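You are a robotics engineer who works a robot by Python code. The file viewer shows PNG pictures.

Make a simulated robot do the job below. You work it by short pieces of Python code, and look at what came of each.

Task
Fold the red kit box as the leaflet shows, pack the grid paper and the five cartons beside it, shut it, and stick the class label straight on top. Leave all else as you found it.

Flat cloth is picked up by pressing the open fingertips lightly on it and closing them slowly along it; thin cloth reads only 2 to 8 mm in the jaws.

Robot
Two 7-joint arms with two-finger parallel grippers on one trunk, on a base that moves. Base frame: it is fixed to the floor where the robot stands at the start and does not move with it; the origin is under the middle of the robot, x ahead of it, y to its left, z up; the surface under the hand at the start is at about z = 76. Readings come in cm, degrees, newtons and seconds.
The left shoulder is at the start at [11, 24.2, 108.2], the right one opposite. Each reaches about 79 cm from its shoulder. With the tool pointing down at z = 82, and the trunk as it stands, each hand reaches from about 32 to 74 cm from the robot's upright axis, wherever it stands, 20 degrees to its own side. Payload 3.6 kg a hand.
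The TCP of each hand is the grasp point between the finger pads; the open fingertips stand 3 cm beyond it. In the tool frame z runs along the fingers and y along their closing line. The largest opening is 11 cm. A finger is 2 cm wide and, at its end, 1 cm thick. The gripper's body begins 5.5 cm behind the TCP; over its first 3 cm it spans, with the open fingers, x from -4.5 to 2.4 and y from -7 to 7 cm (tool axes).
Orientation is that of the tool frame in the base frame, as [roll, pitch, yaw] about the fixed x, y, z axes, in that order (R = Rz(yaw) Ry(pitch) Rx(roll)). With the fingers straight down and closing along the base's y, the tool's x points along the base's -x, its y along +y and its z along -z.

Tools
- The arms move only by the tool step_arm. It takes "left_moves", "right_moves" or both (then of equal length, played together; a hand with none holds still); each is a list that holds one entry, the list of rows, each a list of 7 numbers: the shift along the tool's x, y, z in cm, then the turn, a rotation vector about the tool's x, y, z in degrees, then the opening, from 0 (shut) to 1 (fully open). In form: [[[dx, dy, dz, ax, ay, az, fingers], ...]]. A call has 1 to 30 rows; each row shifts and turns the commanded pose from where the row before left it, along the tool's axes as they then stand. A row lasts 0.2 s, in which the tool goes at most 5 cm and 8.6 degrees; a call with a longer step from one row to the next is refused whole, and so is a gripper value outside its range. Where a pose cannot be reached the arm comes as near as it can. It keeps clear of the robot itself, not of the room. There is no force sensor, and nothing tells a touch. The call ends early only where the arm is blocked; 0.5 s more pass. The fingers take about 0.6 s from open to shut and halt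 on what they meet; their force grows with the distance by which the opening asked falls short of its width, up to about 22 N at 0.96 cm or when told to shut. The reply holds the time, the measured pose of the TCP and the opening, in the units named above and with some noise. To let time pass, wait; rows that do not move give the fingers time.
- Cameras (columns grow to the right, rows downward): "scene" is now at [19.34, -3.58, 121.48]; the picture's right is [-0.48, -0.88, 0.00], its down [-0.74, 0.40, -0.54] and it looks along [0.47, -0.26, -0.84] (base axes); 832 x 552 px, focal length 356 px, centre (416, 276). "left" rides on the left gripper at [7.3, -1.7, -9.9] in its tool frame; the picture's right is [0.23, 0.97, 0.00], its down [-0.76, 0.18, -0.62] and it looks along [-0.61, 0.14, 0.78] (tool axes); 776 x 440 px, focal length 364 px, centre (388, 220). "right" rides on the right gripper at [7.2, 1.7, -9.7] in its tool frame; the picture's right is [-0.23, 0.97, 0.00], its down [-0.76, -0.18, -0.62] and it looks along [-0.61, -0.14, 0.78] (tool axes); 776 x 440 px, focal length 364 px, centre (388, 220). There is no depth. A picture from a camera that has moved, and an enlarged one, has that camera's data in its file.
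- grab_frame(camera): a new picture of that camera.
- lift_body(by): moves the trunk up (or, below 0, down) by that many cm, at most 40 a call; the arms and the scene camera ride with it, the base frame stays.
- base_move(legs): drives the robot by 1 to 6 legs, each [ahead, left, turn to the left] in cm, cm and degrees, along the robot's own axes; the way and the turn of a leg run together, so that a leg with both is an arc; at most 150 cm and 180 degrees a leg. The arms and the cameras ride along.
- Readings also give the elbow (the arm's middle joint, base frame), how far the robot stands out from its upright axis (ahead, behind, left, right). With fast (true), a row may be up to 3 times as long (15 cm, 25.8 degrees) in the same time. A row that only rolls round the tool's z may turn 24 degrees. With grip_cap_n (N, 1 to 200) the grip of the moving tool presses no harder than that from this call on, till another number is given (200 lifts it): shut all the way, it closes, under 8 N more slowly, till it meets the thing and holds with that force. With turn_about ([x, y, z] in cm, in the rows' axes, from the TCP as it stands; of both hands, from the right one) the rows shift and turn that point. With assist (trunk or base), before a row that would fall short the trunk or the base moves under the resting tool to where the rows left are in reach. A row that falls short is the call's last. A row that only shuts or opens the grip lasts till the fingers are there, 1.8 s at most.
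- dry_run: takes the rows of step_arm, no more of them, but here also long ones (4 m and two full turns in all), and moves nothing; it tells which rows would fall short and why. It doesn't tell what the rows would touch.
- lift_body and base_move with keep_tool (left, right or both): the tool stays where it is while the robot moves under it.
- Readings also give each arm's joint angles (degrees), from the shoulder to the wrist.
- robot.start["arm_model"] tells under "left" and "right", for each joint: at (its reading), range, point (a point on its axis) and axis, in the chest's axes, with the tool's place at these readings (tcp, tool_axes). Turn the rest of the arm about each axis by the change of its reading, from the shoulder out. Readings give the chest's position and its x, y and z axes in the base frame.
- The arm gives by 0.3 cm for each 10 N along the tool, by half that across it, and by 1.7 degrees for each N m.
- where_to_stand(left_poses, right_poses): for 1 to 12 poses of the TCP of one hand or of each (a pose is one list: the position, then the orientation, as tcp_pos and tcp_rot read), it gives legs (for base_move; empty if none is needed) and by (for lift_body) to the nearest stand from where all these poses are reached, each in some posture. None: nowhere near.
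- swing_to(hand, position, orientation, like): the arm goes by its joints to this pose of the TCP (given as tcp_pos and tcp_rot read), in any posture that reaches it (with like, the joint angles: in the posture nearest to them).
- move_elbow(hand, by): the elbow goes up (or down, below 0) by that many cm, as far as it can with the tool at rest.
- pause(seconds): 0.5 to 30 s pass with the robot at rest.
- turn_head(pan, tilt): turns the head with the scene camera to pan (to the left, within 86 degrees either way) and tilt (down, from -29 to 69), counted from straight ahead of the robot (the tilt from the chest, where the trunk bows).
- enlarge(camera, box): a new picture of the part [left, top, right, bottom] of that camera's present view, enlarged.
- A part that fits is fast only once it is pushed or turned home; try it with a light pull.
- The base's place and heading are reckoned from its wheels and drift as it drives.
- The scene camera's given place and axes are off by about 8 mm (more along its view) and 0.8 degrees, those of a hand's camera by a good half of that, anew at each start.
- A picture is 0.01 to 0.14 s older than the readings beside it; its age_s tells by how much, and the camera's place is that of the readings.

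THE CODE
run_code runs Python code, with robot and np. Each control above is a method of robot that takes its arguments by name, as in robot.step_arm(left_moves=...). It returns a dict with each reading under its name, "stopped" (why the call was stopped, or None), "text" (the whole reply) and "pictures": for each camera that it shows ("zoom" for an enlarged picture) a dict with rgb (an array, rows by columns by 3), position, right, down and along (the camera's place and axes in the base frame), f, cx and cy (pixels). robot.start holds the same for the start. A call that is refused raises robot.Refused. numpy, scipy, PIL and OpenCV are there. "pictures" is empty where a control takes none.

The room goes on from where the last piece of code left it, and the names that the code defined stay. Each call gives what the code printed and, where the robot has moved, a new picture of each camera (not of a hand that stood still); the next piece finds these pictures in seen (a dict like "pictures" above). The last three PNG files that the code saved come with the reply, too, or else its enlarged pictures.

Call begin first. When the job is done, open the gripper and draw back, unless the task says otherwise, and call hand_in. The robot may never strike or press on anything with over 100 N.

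Request:
begin()

```text
The code runs in /workdir/runs/start0.
clock: 0.0
left_tcp_pos: [55.56, 35.55, 97.59]
left_tcp_rot: [-180.0, 0.0, 180.0]
left_finger_gap: 10.99
left_joint angles: [109.8, 56.7, -82.4, 89.9, 138.5, -127.7, 79.2]
left_elbow: [30.32, 48.75, 110.25]
right_tcp_pos: [32.36, -46.86, 107.63]
right_tcp_rot: [180.0, 0.0, 180.0]
right_finger_gap: 10.98
right_joint angles: [37.5, 143.2, -26.0, 117.5, 163.3, -90.4, 24.7]
right_elbow: [3.84, -43.99, 131.7]
trunk travel left (down, up): [-20.0, 56.3]
robot x, y, heading: [-0.26, 0.18, -0.1]
stands out: [60.6, 27.0, 55.4, 53.9]
chest position: [9.04, 0.14, 108.71]
chest axes: [[0.9678, 0.0, -0.2518], [0.0, 1.0, 0.0], [0.2518, 0.0, 0.9678]]
head pan, tilt: [-28.4, 57.3]
at 0 s; pictures: scene, right, left
```

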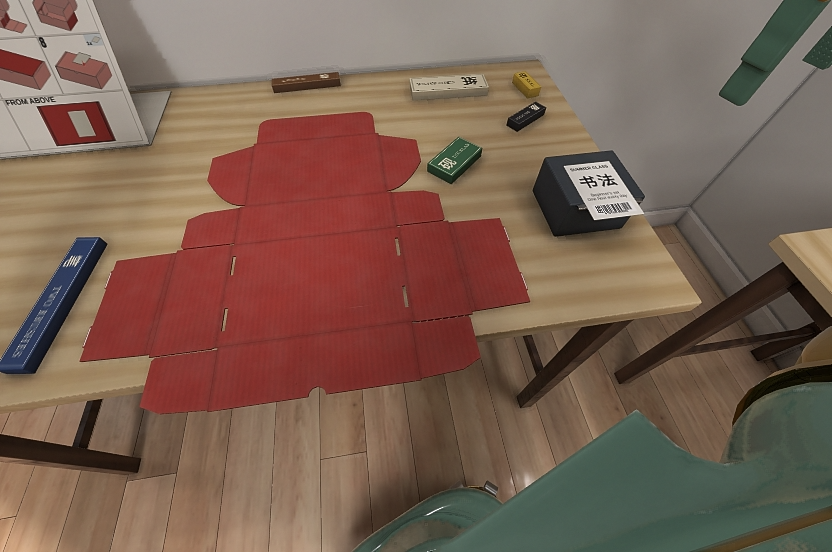

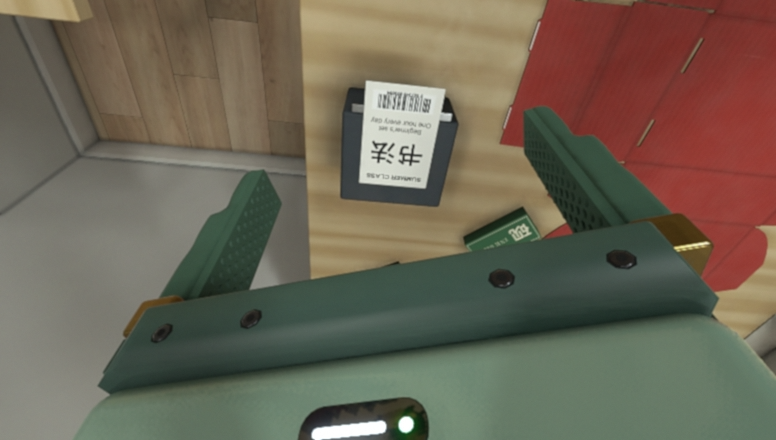

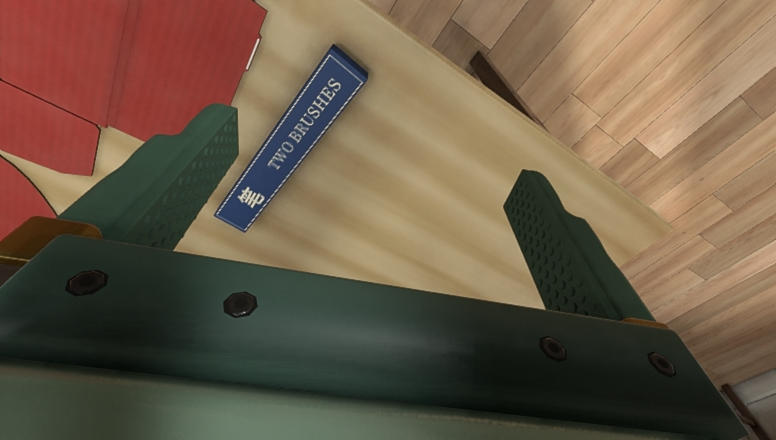

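```python
print({k:v for k,v in robot.start.items() if k not in ('pictures',)})
r=robot.turn_head(pan=10,tilt=40)
print(r['text'])
```

```text
{'stopped': None, 'text': 'clock: 0.0\nleft_tcp_pos: [55.56, 35.55, 97.59]\nleft_tcp_rot: [-180.0, 0.0, 180.0]\nleft_finger_gap: 10.99\nleft_joint angles: [109.8, 56.7, -82.4, 89.9, 138.5, -127.7, 79.2]\nleft_elbow: [30.32, 48.75, 110.25]\nright_tcp_pos: [32.36, -46.86, 107.63]\nright_tcp_rot: [180.0, 0.0, 180.0]\nright_finger_gap: 10.98\nright_joint angles: [37.5, 143.2, -26.0, 117.5, 163.3, -90.4, 24.7]\nright_elbow: [3.84, -43.99, 131.7]\ntrunk travel left (down, up): [-20.0, 56.3]\nrobot x, y, heading: [-0.26, 0.18, -0.1]\nstands out: [60.6, 27.0, 55.4, 53.9]\nchest position: [9.04, 0.14, 108.71]\nchest axes: [[0.9678, 0.0, -0.2518], [0.0, 1.0, 0.0], [0.2518, 0.0, 0.9678]]\nhead pan, tilt: [-28.4, 57.3]', 'clock': 0.0, 'left_tcp_pos': [55.56, 35.55, 97.59], 'left_tcp_rot': [-180.0, 0.0, 180.0], 'left_finger_gap': 10.99, 'left_joint angles': [109.8, 56.7, -82.4, 89.9, 138.5, -127.7, 79.2], 'left_elbow': [30.32, 48.75, 110.25], 'right_tcp_pos': [32.36, -46.86, 107.63], 'right_tcp_rot': [180.0, 0.0, 180.0], 'right_finger_gap': 10.98, 'right_joint angles': [37.5, 143.2, -26.0, 117.5, 163.3, -90.4, 24.7], 'right_elbow': [3.84, -43.99, 131.7], 'trunk travel left (down, up)': [-20.0, 56.3], 'robot x, y, heading': [-0.26, 0.18, -0.1], 'stands out': [60.6, 27.0, 55.4, 53.9], 'chest position': [9.04, 0.14, 108.71], 'chest axes': [[0.9678, 0.0, -0.2518], [0.0, 1.0, 0.0], [0.2518, 0.0, 0.9678]], 'head pan, tilt': [-28.4, 57.3], 'arm_model': {'left': {'at': [109.82, 56.74, -82.36, 89.86, 138.46, -127.72, 79.16], 'range': [[-66.0, 170.0], [-23.0, 147.0], [-147.0, 147.0], [2.0, 144.0], [-164.0, 164.0], [-164.0, 164.0], [-172.0, 172.0]], 'point':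 [[1.94, 17.37, 0.02], [1.94, 24.17, 0.02], [6.77, 32.0, 1.76], [20.17, 48.68, 7.01], [28.45, 46.13, 11.3], [42.86, 35.53, 19.27], [44.24, 35.53, 13.95]], 'axis': [[0.0, -1.0, 0.0], [-0.3396, 0.0, 0.9406], [-0.5158, -0.8362, -0.1862], [0.4412, -0.0729, -0.8945], [-0.7356, 0.5415, -0.407], [-0.949, -0.1629, 0.2698], [-0.2519, 0.0, 0.9677]], 'slides': [False, False, False, False, False, False, False], 'tcp': [47.64, 35.53, 0.88], 'tool_axes': [[-0.9678, 0.0, -0.2519], [0.0, 1.0, 0.0], [0.2519, 0.0, -0.9677]]}, 'right': {'at': [37.55, 143.23, -26.02, 117.5, 163.31, -90.44, 24.69], 'range': [[-66.0, 170.0], [-23.0, 147.0], [-147.0, 147.0], [2.0, 144.0], [-164.0, 164.0], [-164.0, 164.0], [-172.0, 172.0]], 'point': [[1.94, -17.37, 0.02], [1.94, -24.17, 0.02], [-2.64, -29.77, 5.96], [-10.76, -43.87, 20.82], [-1.64, -46.21, 22.99], [17.93, -46.9, 23.16], [19.32, -46.91, 17.83]], 'axis': [[0.0, -1.0, 0.0], [-0.7926, 0.0, -0.6098], [-0.4885, -0.5985, 0.6349], [0.0196, 0.7199, 0.6938], [0.9993, -0.0353, 0.0083], [0.476, -0.7871, -0.3922], [0.2525, -0.0006, -0.9676]], 'slides': [False, False, False, False, False, False, False], 'tcp': [22.73, -46.92, 4.77], 'tool_axes': [[-0.9676, 0.0003, -0.2525], [0.0005, 1.0, -0.0005], [0.2525, -0.0006, -0.9676]]}}}
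clock: 1.4
left_tcp_pos: [55.56, 35.55, 97.59]
left_tcp_rot: [-180.0, 0.0, 180.0]
left_finger_gap: 10.99
left_joint angles: [109.8, 56.7, -82.4, 89.9, 138.5, -127.7, 79.2]
left_elbow: [30.32, 48.75, 110.25]
right_tcp_pos: [32.36, -46.86, 107.63]
right_tcp_rot: [180.0, 0.0, 180.0]
right_finger_gap: 10.98
right_joint angles: [37.5, 143.2, -26.0, 117.5, 163.3, -90.4, 24.7]
right_elbow: [3.84, -43.99, 131.7]
trunk travel left (down, up): [-20.0, 56.3]
robot x, y, heading: [-0.26, 0.18, -0.1]
stands out: [60.6, 27.0, 55.4, 53.9]
chest position: [9.04, 0.14, 108.71]
chest axes: [[0.9678, 0.0, -0.2518], [0.0, 1.0, 0.0], [0.2518, 0.0, 0.9678]]
head pan, tilt: [10.0, 39.9]
at 1 s; pictures: scene
```

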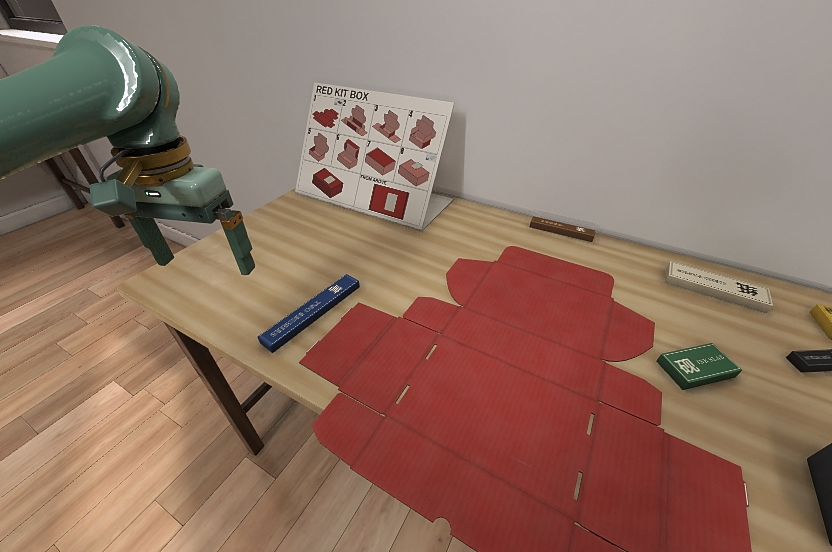

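```python
from PIL import Image
def save(p,name): Image.fromarray(p['rgb']).save(name)
r=robot.enlarge(camera='scene',box=[285,75,465,235])
print(r['pictures']['zoom']['rgb'].shape)
save(r['pictures']['zoom'],'z0.png')
r=robot.enlarge(camera='scene',box=[303,92,383,145])
save(r['pictures']['zoom'],'z1.png')
r=robot.enlarge(camera='scene',box=[365,97,455,157])
save(r['pictures']['zoom'],'z2.png')
```

```text
(552, 832, 3)
at 1 s; pictures: z0.png, z1.png, z2.png
```

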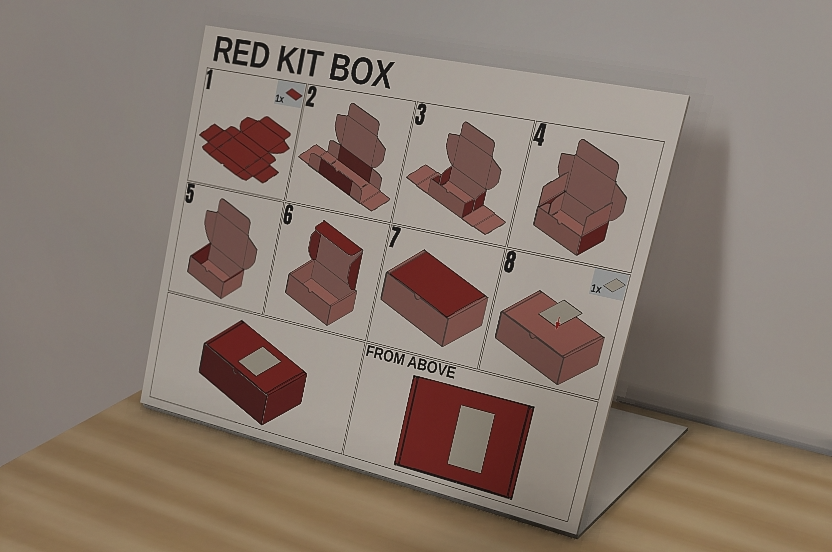

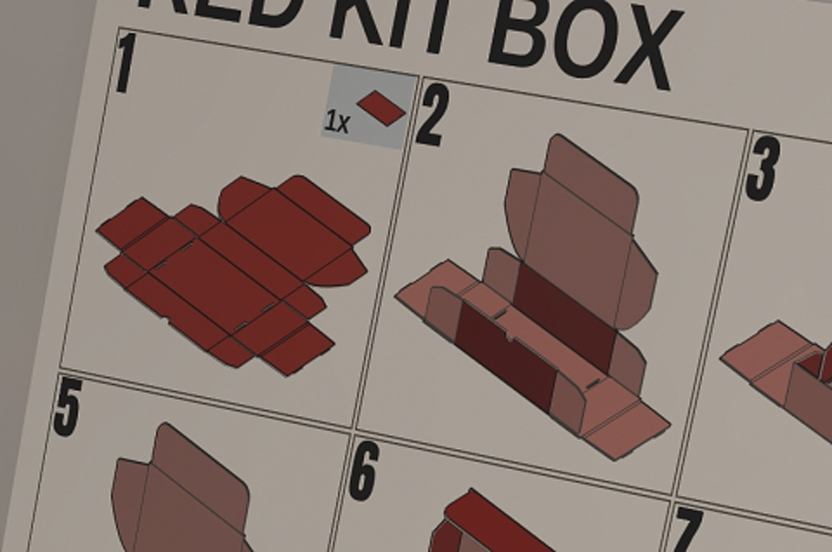

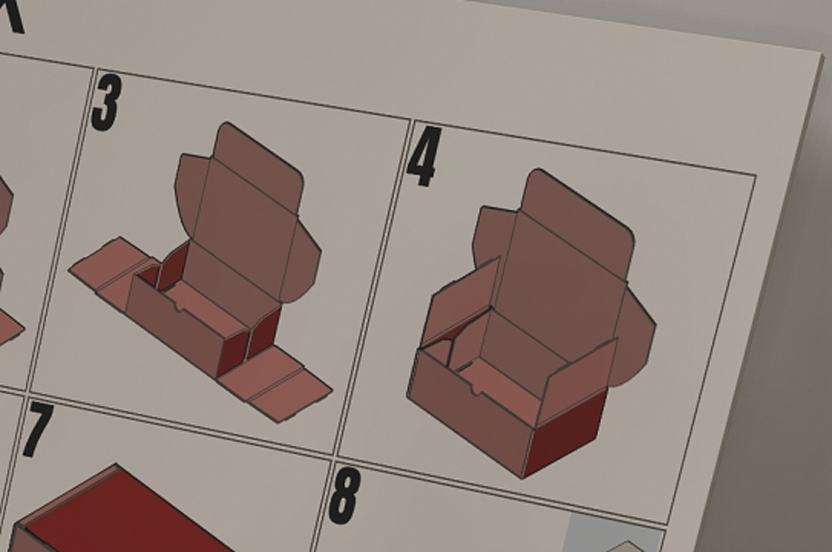

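```python
r=robot.enlarge(camera='scene',box=[295,122,375,175])
save(r['pictures']['zoom'],'z0.png')
r=robot.enlarge(camera='scene',box=[360,138,440,191])
save(r['pictures']['zoom'],'z1.png')
r=robot.enlarge(camera='scene',box=[300,160,430,230])
save(r['pictures']['zoom'],'z2.png')
```

```text
at 1 s; pictures: z0.png, z1.png, z2.png
```

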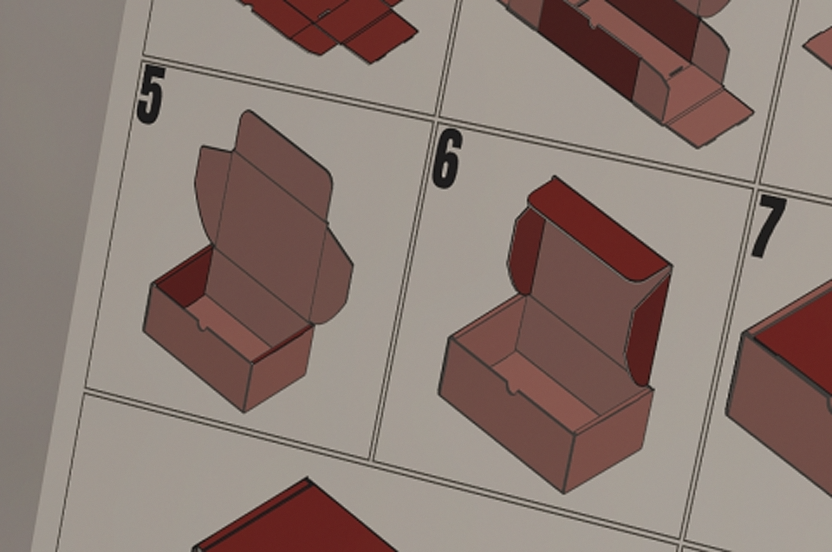

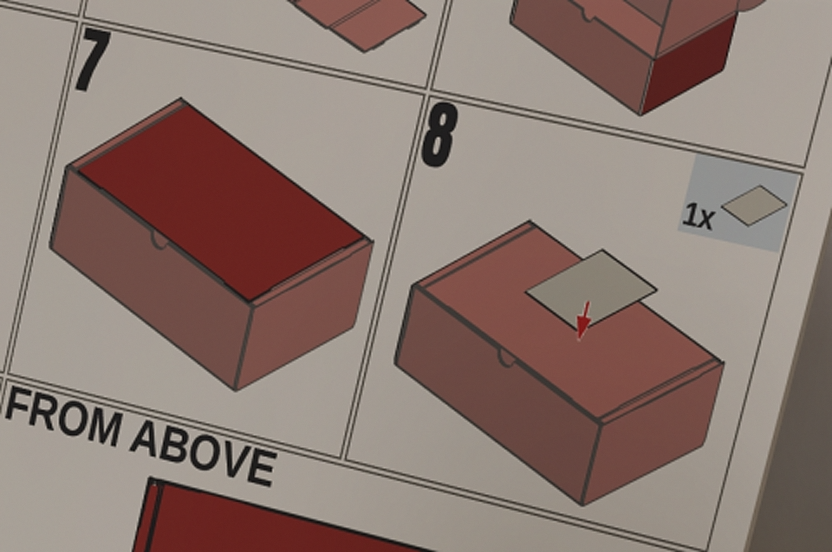

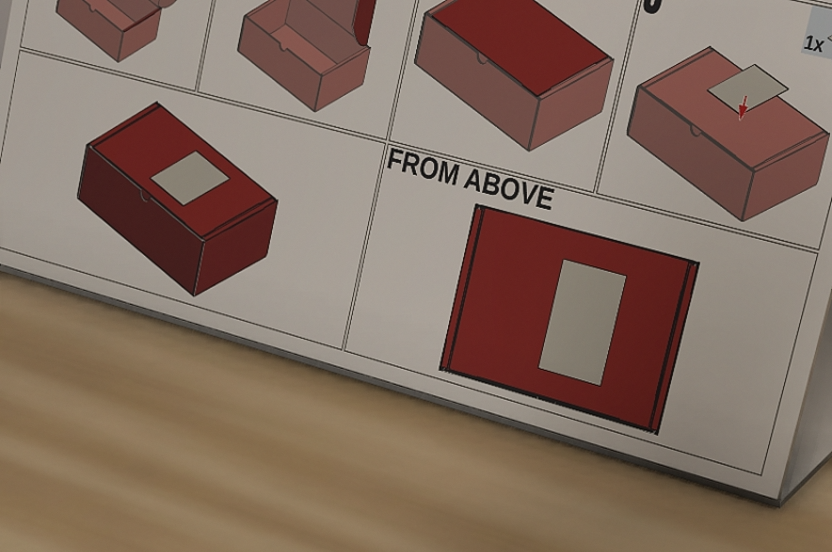

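```python
r=robot.turn_head(pan=-20,tilt=50)
S0=r['pictures']['scene']
print({k:v for k,v in S0.items() if k!='rgb'})
def ray(p,u,v):
    d=np.array(p['along'])+np.array(p['right'])*(u-p['cx'])/p['f']+np.array(p['down'])*(v-p['cy'])/p['f']
    return np.array(p['position'],float),d/np.linalg.norm(d)
def onz(p,u,v,z):
    o,d=ray(p,u,v); return o+d*(z-o[2])/d[2]
def proj(p,P):
    d=np.array(P,float)-np.array(p['position'])
    a=d@np.array(p['along'])
    return np.stack([p['cx']+p['f']*(d@np.array(p['right']))/a,p['cy']+p['f']*(d@np.array(p['down']))/a],-1)
def zoom(cam,box,name=None):
    p=robot.enlarge(camera=cam,box=[int(b) for b in box])['pictures']['zoom']
    if name: save(p,name)
    return p
Z1=zoom('scene',[130,120,700,498],'z0.png')
print({k:v for k,v in Z1.items() if k!='rgb'})
```

```text
Traceback (most recent call last):
  File "code4", line 2, in <module>
    S0=r['pictures']['scene']
       ~~~~~~~~~~~~~^^^^^^^^^
KeyError: 'scene'
at 3 s; pictures: scene
```

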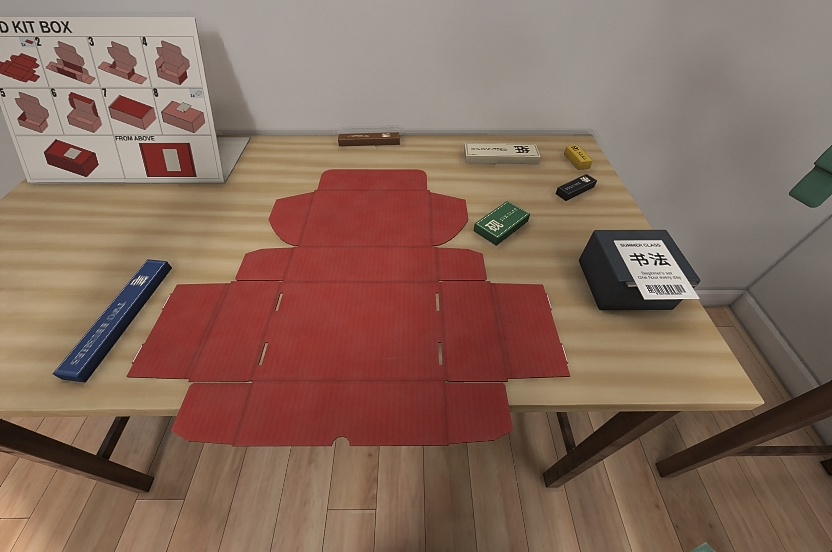

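```python
S0=seen['scene']
print({k:v for k,v in S0.items() if k!='rgb'})
def ray(p,u,v):
    d=np.array(p['along'])+np.array(p['right'])*(u-p['cx'])/p['f']+np.array(p['down'])*(v-p['cy'])/p['f']
    return np.array(p['position'],float),d/np.linalg.norm(d)
def onz(p,u,v,z):
    o,d=ray(p,u,v); return o+d*(z-o[2])/d[2]
def proj(p,P):
    d=np.array(P,float)-np.array(p['position'])
    a=d@np.array(p['along'])
    return np.stack([p['cx']+p['f']*(d@np.array(p['right']))/a,p['cy']+p['f']*(d@np.array(p['down']))/a],-1)
def zoom(cam,box,name=None):
    p=robot.enlarge(camera=cam,box=[int(b) for b in box])['pictures']['zoom']
    if name: save(p,name)
    return p
def grab(cam):
    return robot.grab_frame(camera=cam)['pictures'][cam]
Z1=zoom('scene',[110,150,590,468],'z0.png')
print({k:v for k,v in Z1.items() if k!='rgb'})
Z2=zoom('scene',[440,120,720,320],'z1.png')
Z3=zoom('scene',[320,110,440,190],'z2.png')
```

```text
{'position': array([ 20.59,  -2.87, 122.5 ]), 'right': array([-3.419e-01, -9.397e-01,  2.000e-04]), 'down': array([-0.7196,  0.2617, -0.6431]), 'along': array([ 0.6044, -0.22  , -0.7657]), 'f': 356.4, 'cx': 416.0, 'cy': 276.0, 'age_s': 0.051}
{'position': array([ 20.59,  -2.87, 122.5 ]), 'right': array([-3.419e-01, -9.397e-01,  2.000e-04]), 'down': array([-0.7196,  0.2617, -0.6431]), 'along': array([ 0.6044, -0.22  , -0.7657]), 'f': 617.7, 'cx': 530.4, 'cy': 218.8, 'age_s': 0.051}
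at 3 s; pictures: z0.png, z1.png, z2.png
```

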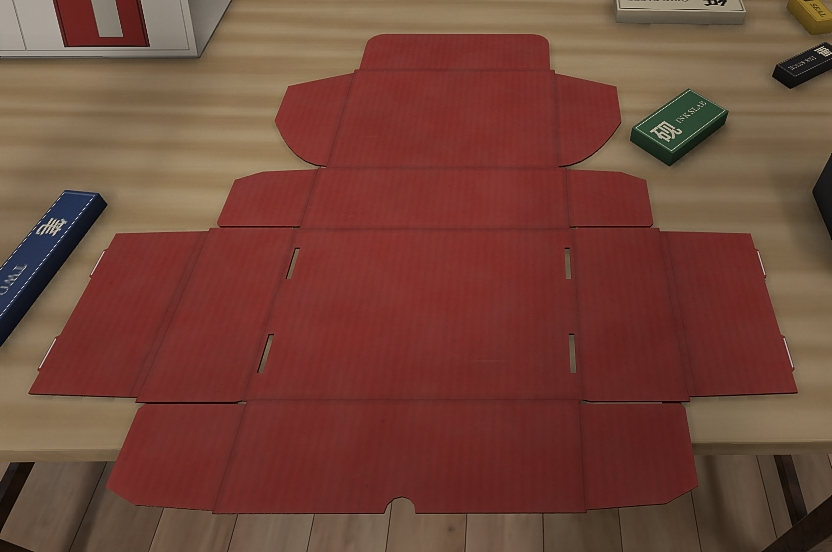

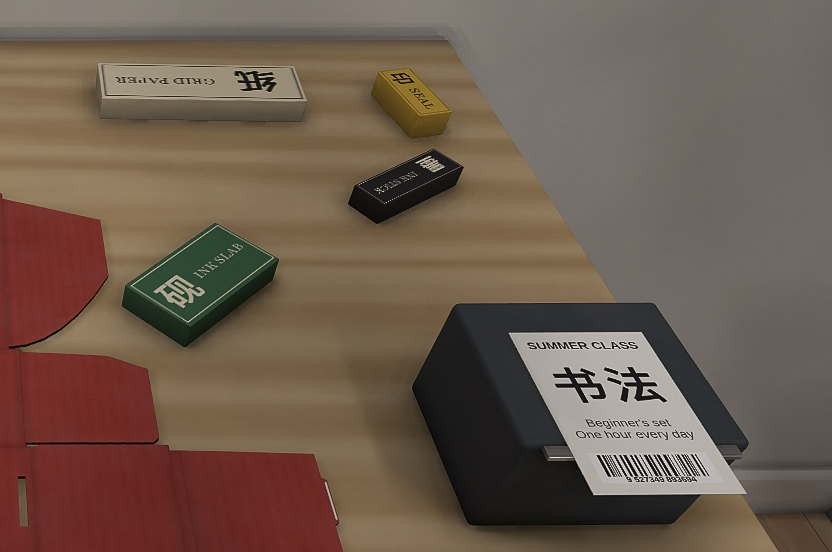

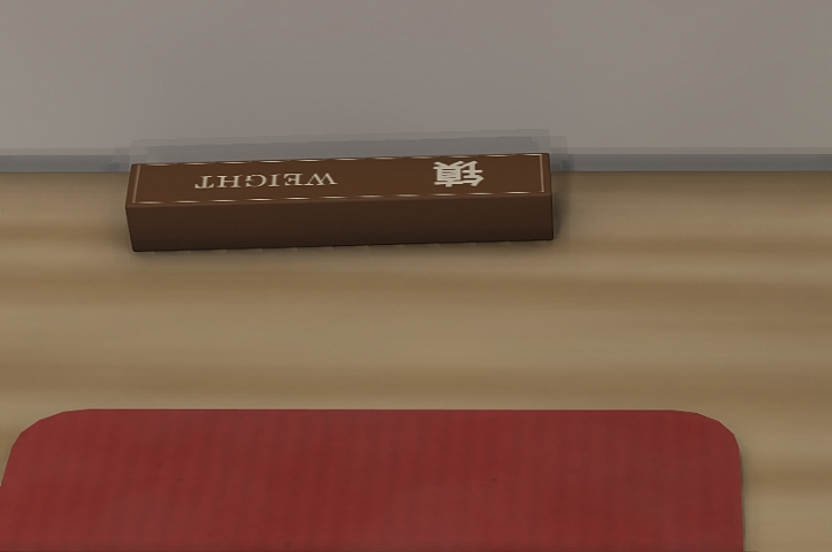

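```python
import cv2
from scipy.spatial.transform import Rotation as Rot
TH=np.radians(-20.0)
def Rz(a): return np.array([[np.cos(a),-np.sin(a),0],[np.sin(a),np.cos(a),0],[0,0,1]])
def ortho(p,z,xr,yr,s=10,th=None,name=None,grid=5,org=(0,0)):
    # picture: up = +X(table frame), left = +Y
    th=TH if th is None else th
    H=int((xr[1]-xr[0])*s);W=int((yr[1]-yr[0])*s)
    X=xr[1]-np.arange(H)/s;Y=yr[1]-np.arange(W)/s
    XX,YY=np.meshgrid(X,Y,indexing='ij')
    P=np.stack([XX,YY,np.full_like(XX,z)],-1)@Rz(th).T+np.array([org[0],org[1],0])
    uv=proj(p,P).astype(np.float32)
    im=cv2.remap(p['rgb'],uv[...,0]-0.5,uv[...,1]-0.5,cv2.INTER_CUBIC)
    im=im.copy()
    if grid:
        for x in range(int(np.ceil(xr[0]/grid))*grid,int(xr[1])+1,grid):
            r_=int(round((xr[1]-x)*s))
            cv2.putText(im,str(x),(2,r_-2),0,0.4,(0,255,255),1)
            for y in range(int(np.ceil(yr[0]/grid))*grid,int(yr[1])+1,grid):
                c=int(round((yr[1]-y)*s))
                cv2.drawMarker(im,(c,r_),(0,255,255),cv2.MARKER_CROSS,5,1)
        for y in range(int(np.ceil(yr[0]/grid))*grid,int(yr[1])+1,grid):
            c=int(round((yr[1]-y)*s)); cv2.putText(im,str(y),(c-8,12),0,0.4,(0,255,255),1)
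    if name: Image.fromarray(im).save(name)
    return im
ortho(S0,76.2,(25,115),(-55,65),s=10,name='o0.png');
def toT(P): return np.array(P)@Rz(TH)
pts={'fl':(247,401),'fr':(581,400),'bl':(299,228),'br':(571,228),'wall_bl':(321,167),'wall_br':(566,168),'lid_l':(357,69),'lid_r':(552,69),'tuck':(460,34),'front_l':(213,513),'front_r':(587,513),
'sl0':(140,400),'sl1':(209,230),'sl2':(29,393),'sl3':(115,233),'sr0':(687,400),'sr1':(659,229),'sr2':(797,393),'sr3':(751,233)}
for k,v in pts.items(): print(k,toT(onz(Z1,*v,76.3)).round(2))
```

```text
fl [40.51 26.52 76.3 ]
fr [40.59  0.38 76.3 ]
bl [57.97 26.67 76.3 ]
br [57.98  0.43 76.3 ]
wall_bl [66.24 26.35 76.3 ]
wall_br [66.1   0.61 76.3 ]
lid_l [83.13 25.62 76.3 ]
lid_r [83.14  1.7  76.3 ]
tuck [90.62 13.53 76.3 ]
front_l [32.33 26.48 76.3 ]
front_r [32.33  0.39 76.3 ]
sl0 [40.59 34.93 76.3 ]
sl1 [57.72 35.26 76.3 ]
sl2 [41.16 43.93 76.3 ]
sl3 [57.35 44.14 76.3 ]
sr0 [40.6  -7.93 76.3 ]
sr1 [57.86 -8.05 76.3 ]
sr2 [ 41.18 -16.71  76.3 ]
sr3 [ 57.37 -16.8   76.3 ]
at 3 s; pictures: o0.png
```

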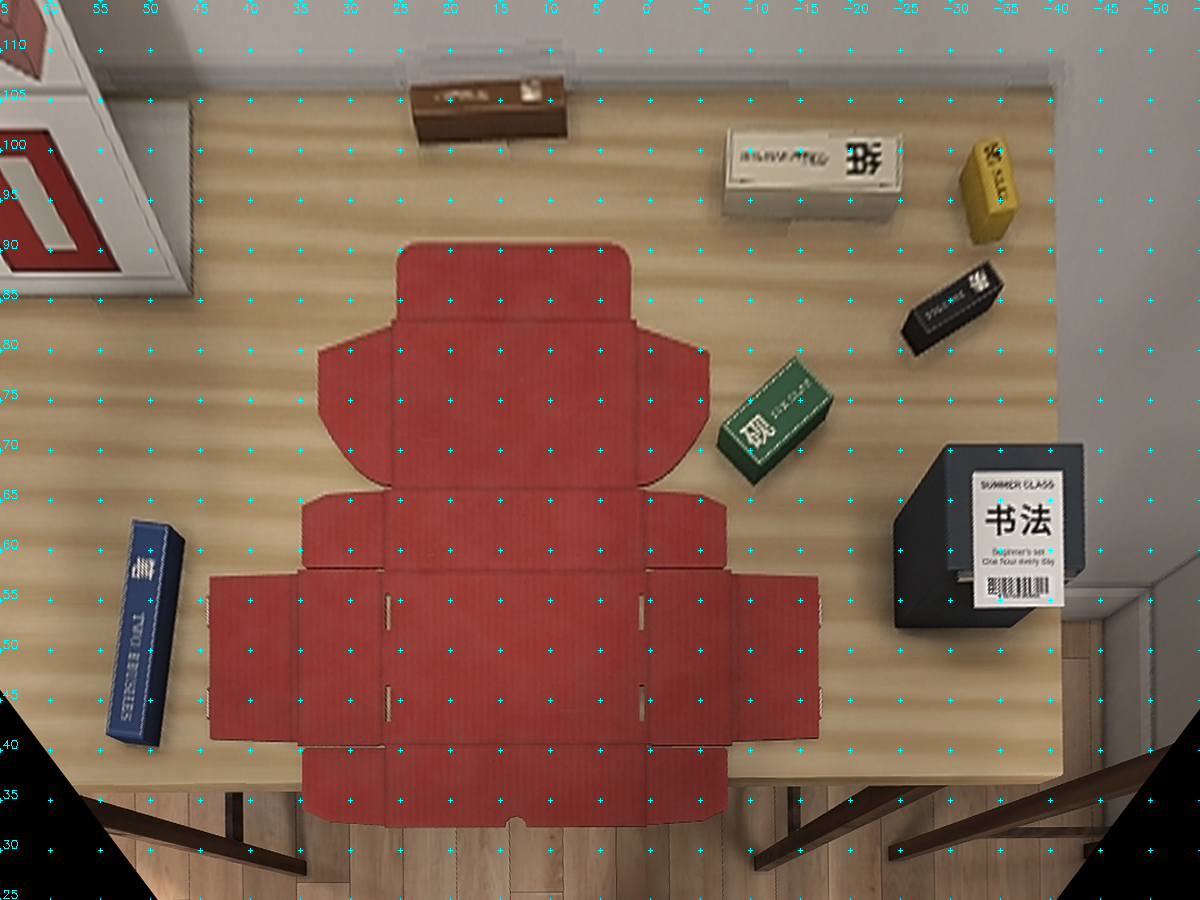

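```python
helper_src = r'''
import numpy as np, cv2, time
from PIL import Image
from scipy.spatial.transform import Rotation as Rot, Slerp
np.set_printoptions(precision=2,suppress=True,linewidth=160)
RT=Rz(TH)   # table frame -> base frame
def nrm(v): v=np.array(v,float); return v/np.linalg.norm(v)
def rot(ax,deg): return Rot.from_rotvec(nrm(ax)*np.radians(deg)).as_matrix()
def ori(z,y):
    z=nrm(z); y=np.array(y,float); y=nrm(y-z*(y@z)); return np.stack([np.cross(y,z),y,z],1)
def orix(z,x):
    z=nrm(z); x=np.array(x,float); x=nrm(x-z*(x@z)); return np.stack([x,np.cross(z,x),z],1)
DOWN=ori([0,0,-1],[0,1,0])
def upd(r):
    global LAST
    if 'left_tcp_pos' in r: LAST=r
    return r
def meas(h,r=None):
    r=r or LAST
    return RT.T@np.array(r[h+'_tcp_pos']), RT.T@Rot.from_euler('xyz',r[h+'_tcp_rot'],degrees=True).as_matrix()
def sync(h=None):
    for k in ([h] if h else ['left','right']): CMD[k]=meas(k)
def topose(p,R):
    return [float(x) for x in RT@np.array(p,float)]+[float(x) for x in Rot.from_matrix(RT@R).as_euler('xyz',degrees=True)]
def angd(A,B): return np.degrees(np.linalg.norm(Rot.from_matrix(A.T@B).as_rotvec()))
def interp(p0,R0,p1,R1,n):
    rv=Rot.from_matrix(R0.T@R1).as_rotvec()
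    return [(p0+(p1-p0)*(i/n),R0@Rot.from_rotvec(rv*i/n).as_matrix()) for i in range(1,n+1)]
def expand(h,wps,v=2.5,w=7.0):
    p,R=CMD[h]; g=GRIP[h]; out=[]
    for wp in wps:
        p1=p if wp[0] is None else np.array(wp[0],float); R1=R if (len(wp)<2 or wp[1] is None) else wp[1]
        if len(wp)>2 and wp[2] is not None: g=wp[2]
        n=max(1,int(np.ceil(np.linalg.norm(p1-p)/v-1e-6)),int(np.ceil(angd(R,R1)/w-1e-6)))
        out+=[(a,b,g) for a,b in interp(p,R,p1,R1,n)]
        p,R=p1,R1
    return out
def torows(h,seq,start=None):
    p,R=start or CMD[h]; rows=[]
    for a,b,g in seq:
        rows.append([float(x) for x in R.T@(a-p)]+[float(x) for x in np.degrees(Rot.from_matrix(R.T@b).as_rotvec())]+[float(np.clip(g,0,1))])
        p,R=a,b
    return rows
def play(seqs,**kw):
    n=max(len(s) for s in seqs.values())
    seqs={h:s+[s[-1]]*(n-len(s)) for h,s in seqs.items()}
    r=None
    for i in range(0,n,30):
        args={h+'_moves':[torows(h,s[i:i+30])] for h,s in seqs.items()}
        r=upd(robot.step_arm(**args,**kw))
        for h,s in seqs.items():
            e=s[i:i+30][-1]; CMD[h]=(e[0],e[1]); GRIP[h]=e[2]
        extra=[l for l in r['text'].split('\n') if not any(l.startswith(k) for k in ('clock','left_','right_','trunk travel','robot x','stands out','chest','head pan'))]
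        if extra: print('NOTE',extra)
        if r['stopped']:
            print('STOPPED',r['stopped'])
            for h in seqs: sync(h)
            raise RuntimeError('stopped')
    return r
def go(h,*wps,v=2.5,w=7.0,**kw): return play({h:expand(h,wps,v,w)},**kw)
def go2(L,R_,v=2.5,w=7.0,**kw): return play({'left':expand('left',L,v,w),'right':expand('right',R_,v,w)},**kw)
def rel(h,d,**kw): return go(h,(CMD[h][0]+np.array(d,float),None),**kw)
def grip(h,g,n=1,**kw): return go(h,*([(None,None,g)]*n),**kw)
def err(h):
    p,R=meas(h); return p-CMD[h][0], np.degrees(Rot.from_matrix(R@CMD[h][1].T).as_rotvec())
def tip(h): p,R=meas(h); return p+3*R[:,2]
def st(*hs):
    for h in (hs or ('left','right')):
        p,R=meas(h); e=err(h)
        print(h,'tcp',p,'z',R[:,2],'y',R[:,1],'gap',LAST[h+'_finger_gap'],'err',e[0],e[1],'q',LAST[h+'_joint angles'],'elb',RT.T@np.array(LAST[h+'_elbow']))
def dry(h,*wps,v=1e9,w=1e9):
    r=robot.dry_run(**{h+'_moves':[torows(h,expand(h,wps,v,w))]})
    return r['text']
def T(p):
    # picture in table frame
    q=dict(p)
    for k in ('position','right','down','along'): q[k]=RT.T@np.array(p[k],float)
    return q
def tri(obs):
    A=np.zeros((3,3));b=np.zeros(3)
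    for p,u,v in obs:
        o,d=ray(p,u,v);M=np.eye(3)-np.outer(d,d);A+=M;b+=M@o
    P=np.linalg.solve(A,b)
    return P,[np.round(proj(p,P)-[u,v],1) for p,u,v in obs]
'''
exec(helper_src)
CMD={};GRIP={'left':1.0,'right':1.0}
r=upd(robot.base_move(legs=[[0,0,-19.9],[-4,13.3,0]]))
print(r['text'])
upd(robot.turn_head(pan=0,tilt=50))
sync();st()
```

```text
clock: 5.2
left_tcp_pos: [64.88, 29.1, 97.4]
left_tcp_rot: [-179.9, 0.1, 160.6]
left_finger_gap: 10.99
left_joint angles: [109.8, 56.7, -82.3, 89.8, 138.5, -127.7, 79.1]
left_elbow: [45.47, 49.56, 110.51]
right_tcp_pos: [15.68, -40.95, 107.64]
right_tcp_rot: [-179.7, 0.1, 160.5]
right_finger_gap: 10.98
right_joint angles: [37.4, 143.3, -25.9, 117.5, 163.3, -90.4, 24.8]
right_elbow: [-10.1, -28.68, 131.72]
trunk travel left (down, up): [-20.0, 56.3]
robot x, y, heading: [0.64, 13.81, -19.3]
stands out: [60.6, 28.7, 55.7, 53.7]
chest position: [9.27, 10.87, 108.63]
chest axes: [[0.9128, -0.3221, -0.2511], [0.3321, 0.9432, -0.0023], [0.2376, -0.0813, 0.968]]
head pan, tilt: [-20.0, 50.0]
left tcp [51.11 49.27 97.52] z [ 0. -0. -1.] y [-0.01  1.   -0.  ] gap 10.99 err [0. 0. 0.] [0. 0. 0.] q [109.8, 56.7, -82.4, 89.8, 138.5, -127.8, 79.1] elb [ 25.9   61.78 110.42]
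right tcp [ 28.83 -33.48 107.47] z [-0.  0. -1.] y [-0.01  1.    0.  ] gap 10.98 err [0. 0. 0.] [0. 0. 0.] q [37.4, 143.2, -25.9, 117.5, 163.4, -90.4, 24.7] elb [  0.31 -30.66 131.59]
at 6 s; pictures: scene, right, left
```

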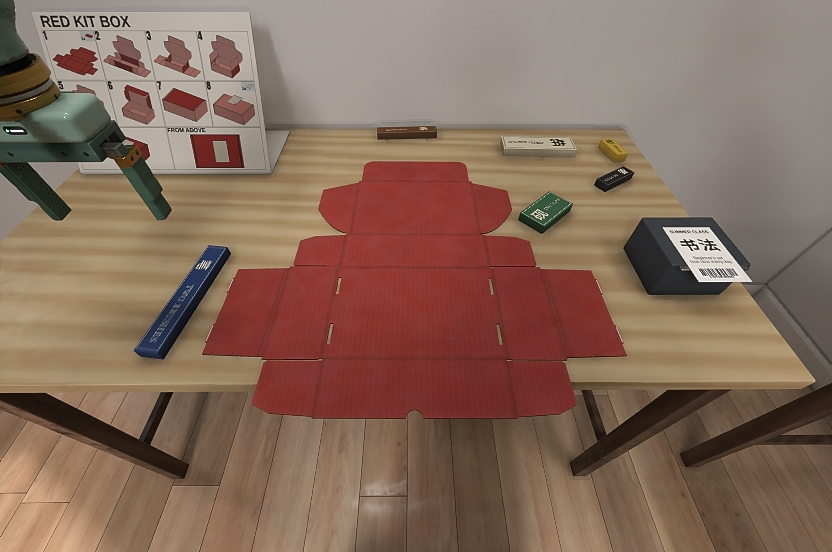

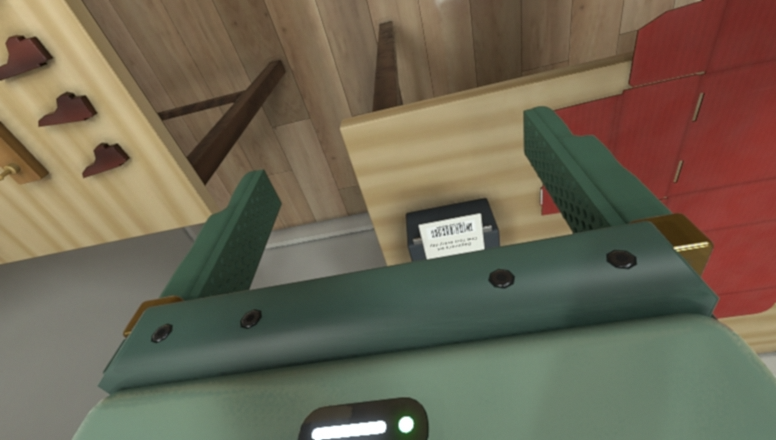

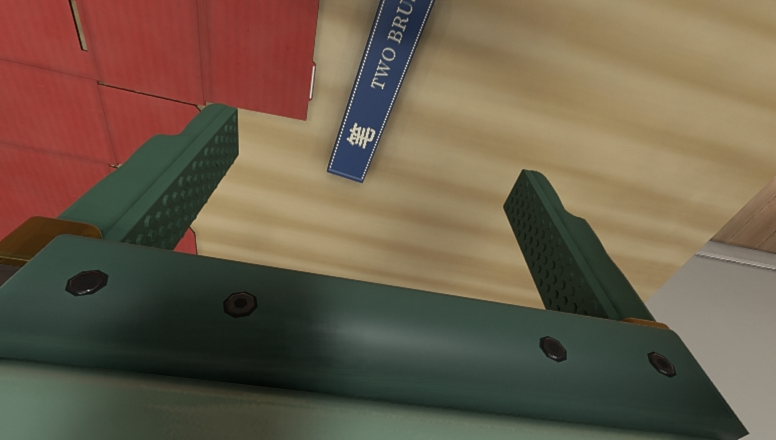

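```python
def avg(n=6):
    rs=[robot.pause(seconds=0.5) for i in range(n)]
    upd(rs[-1]); out={}
    for h in ('left','right'):
        P=np.array([meas(h,r)[0] for r in rs]); Rm=Rot.from_matrix([meas(h,r)[1] for r in rs]).mean().as_matrix()
        out[h]=(P.mean(0),Rm,P.std(0))
    return out
a=avg(8)
for h in a: print(h,a[h][0],a[h][2]); CMD[h]=a[h][:2]
go2([([52,30,97],DOWN,1.0)],[([45,-15,107],DOWN,0.0),([50,-2,97],DOWN,0.0)])
st()
Z=zoom('scene',[150,0,680,352],'z0.png')
```

```text
left [51.11 49.27 97.52] [0. 0. 0.]
right [ 28.83 -33.48 107.47] [0. 0. 0.]
NOTE ["left joints allow a turn about the tool's z of: [300.0, -110.0]", "right joints allow a turn about the tool's z of: [80.0, -270.0]"]
left tcp [52.03 29.89 97.15] z [-0.  0. -1.] y [-0.  1.  0.] gap 10.99 err [ 0.03 -0.11  0.15] [0.2 0.2 0.1] q [112.2, 32.9, -86.2, 90.0, 138.1, -121.4, 99.0] elb [ 34.22  52.26 111.93]
right tcp [49.9  -1.83 97.  ] z [-0. -0. -1.] y [ 0.  1. -0.] gap 0.0 err [-0.1   0.17  0.  ] [-0.2  0.1 -0.1] q [-52.9, 146.7, 74.0, 96.7, 140.1, -102.6, 92.6] elb [ 33.15 -25.59 118.01]
at 15 s; pictures: scene, right, left, z0.png
```

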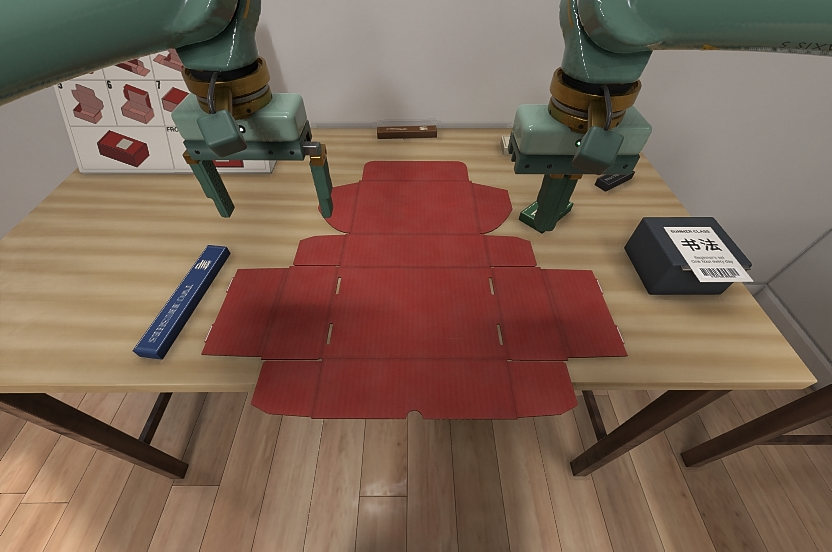

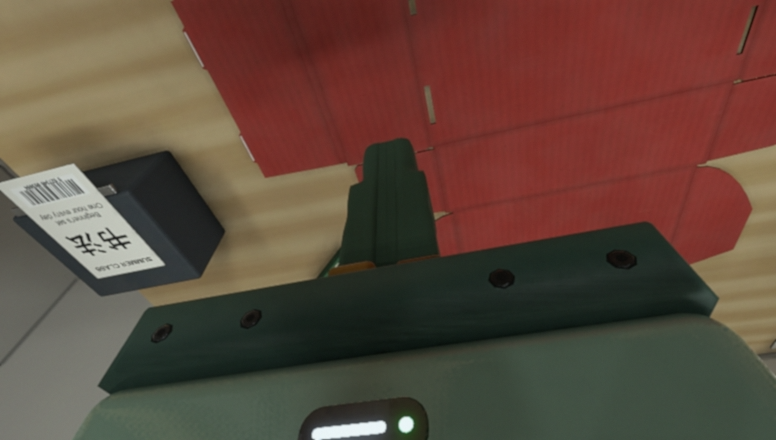

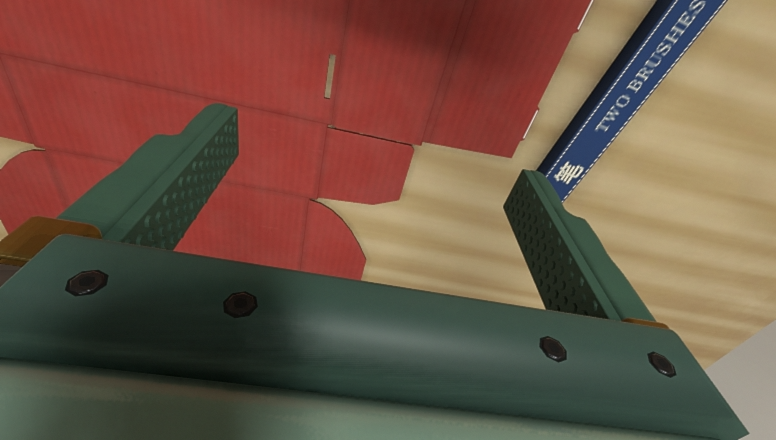

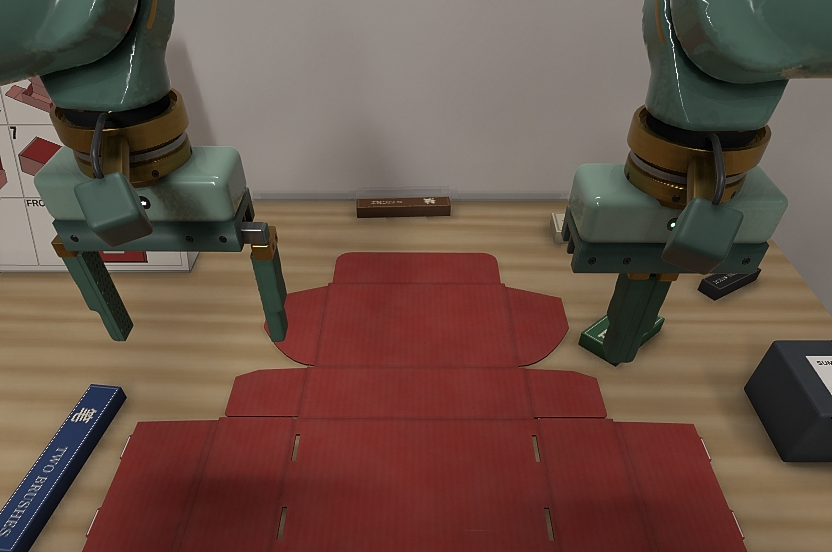

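```python
exec(helper_src.replace("'head pan'))]","'head pan','left joints allow','right joints allow'))]"))
helper_src=helper_src.replace("'head pan'))]","'head pan','left joints allow','right joints allow'))]")
VIEWS=[]
def snap(h):
    p=T(grab(h)); VIEWS.append((h,p)); return p
def Rd(yaw=0,pitch=0,roll=0):
    # tool down, then tilted: pitch>0 fingers point forward(+X), roll>0 fingers point left(+Y); yaw about vertical
    return rot([0,0,1],yaw)@rot([0,1,0],-pitch)@rot([1,0,0],roll)@DOWN
go('right',([45,-25,107],DOWN,1.0))
for p,R in [([58,30,100],Rd(0,10)),([55,22,104],Rd(-30,25)),([50,20,100],Rd(-80,15)),([52,28,90],Rd(-60,20)),([50,30,92],Rd(-100,30)),([58,25,95],Rd(30,20)),([60,16,108],Rd(0,30))]:
    print(dry('left',(p,R))[:200])
```

```text
every row is in reach
every row is in reach
every row is in reach
every row is in reach
every row is in reach
every row is in reach
every row is in reach
at 18 s; pictures: scene, right
```

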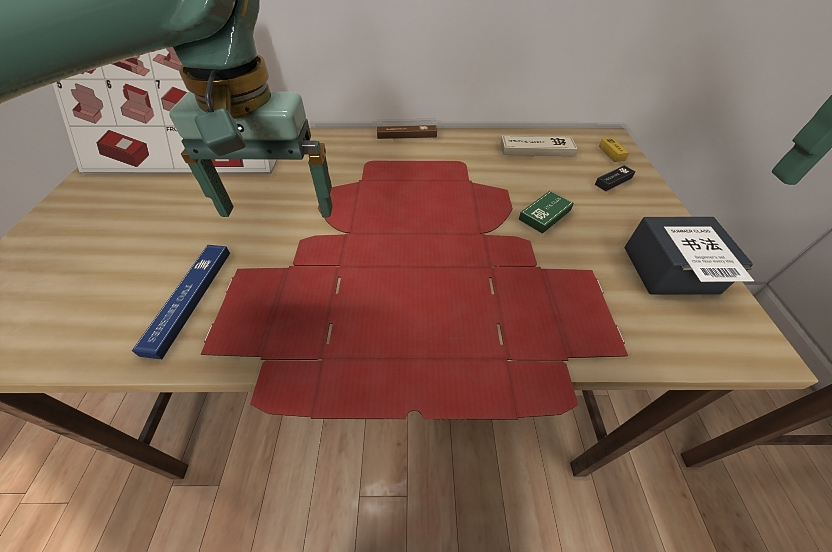

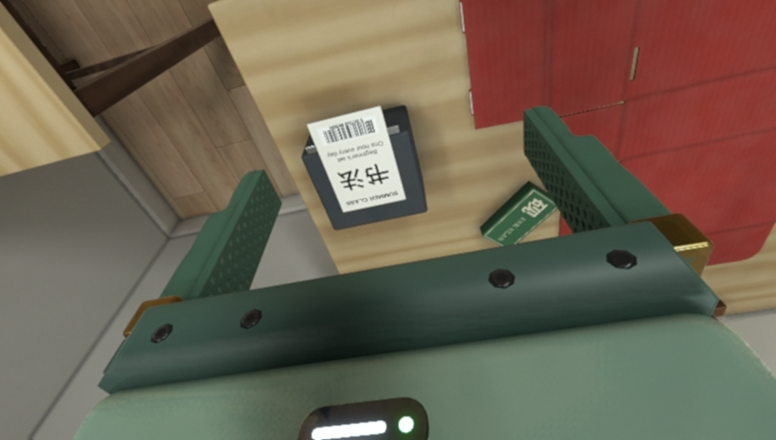

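```python
VIEWS=[]
PL=[([45,28,102],Rd(0,0)),([42,16,110],Rd(0,-10)),([46,28,104],Rd(-45,-5)),([50,36,100],Rd(-90,-5)),([50,33,88],Rd(-90,0)),([45,25,88],Rd(0,0)),([44,14,100],Rd(45,0)),([58,22,104],Rd(0,0)),([58,34,104],Rd(-125,0))]
for p,R in PL:
    t=dry('left',(p,R))
    if not t.startswith('every'): print('skip',p,t[:150]); continue
    go('left',(p,R,1.0),v=4,w=8); snap('left')
go('left',([45,52,105],DOWN),v=4,w=8)
M=np.diag([1,-1,1])
def mir(p,R,yc=13.5): return np.array([p[0],2*yc-p[1],p[2]],float), M@R@M
for p,R in PL:
    p,R=mir(p,R)
    t=dry('right',(p,R))
    if not t.startswith('every'): print('skip',p,t[:150]); continue
    go('right',(p,R,1.0),v=4,w=8); snap('right')
go('right',([45,-25,105],DOWN),v=4,w=8)
for pan,tilt in [(0,50),(20,45),(-20,60),(0,65),(0,35),(0,50)]:
    upd(robot.turn_head(pan=pan,tilt=tilt)); snap('scene')
def sheet(ims,name,cols=3,sc=0.5):
    ims=[cv2.resize(i,(int(832*sc),int(552*sc*0.87))) for i in ims]
    while len(ims)%cols: ims.append(np.zeros_like(ims[0]))
    Image.fromarray(np.vstack([np.hstack(ims[i:i+cols]) for i in range(0,len(ims),cols)])).save(name)
sheet([p['rgb'] for h,p in VIEWS if h!='scene'],'s0.png')
st()
```

```text
skip [42, 16, 110] left hand would fall short: row 1 (row 1: joint 5 at its end (1 is at the shoulder); short by 4.7 cm and 4.0 degrees; another posture of the arm reach
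skip [ 42.  11. 110.] right hand would fall short: row 1 (row 1: joint 2 at its end (1 is at the shoulder); short by 12.8 cm and 9.0 degrees; another posture of the arm rea
skip [ 46.  -1. 104.] right hand would fall short: row 1 (row 1: joint 2 at its end (1 is at the shoulder); short by 0.4 cm and 8.0 degrees; another posture of the arm reac
skip [45.  2. 88.] right hand would fall short: row 1 (row 1: joint 1, 2 at its end (1 is at the shoulder); short by 1.0 cm and 8.0 degrees; another posture of the arm r
skip [ 44.  13. 100.] right hand would fall short: row 1 (row 1: joint 1, 2 at its end (1 is at the shoulder); short by 15.1 cm and 87.0 degrees; another posture of the arm
skip [ 58.   5. 104.] right hand would fall short: row 1 (row 1: joint 1, 2 at its end (1 is at the shoulder); short by 14.1 cm and 60.0 degrees; another posture of the arm
skip [ 58.  -7. 104.] right hand would fall short: row 1 (row 1: joint 1, 2 at its end (1 is at the shoulder); short by 4.3 cm and 9.0 degrees; another posture of the arm r
left tcp [ 44.72  51.92 104.95] z [-0.01 -0.   -1.  ] y [ 0.  1. -0.] gap 10.99 err [-0.28 -0.08 -0.05] [-0.2  0.3 -0.1] q [141.6, 64.4, -109.5, 98.0, 153.3, -127.7, 77.7] elb [ 19.54  64.39 117.25]
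right tcp [ 44.87 -24.75 104.99] z [ 0.  0. -1.] y [-0.  1. -0.] gap 10.97 err [-0.13  0.25 -0.01] [ 0.  -0.1  0.1] q [-15.9, 121.2, 39.8, 100.2, 152.4, -109.8, 64.4] elb [ 18.4  -36.57 122.6 ]
at 54 s; pictures: scene, right, left, s0.png
```

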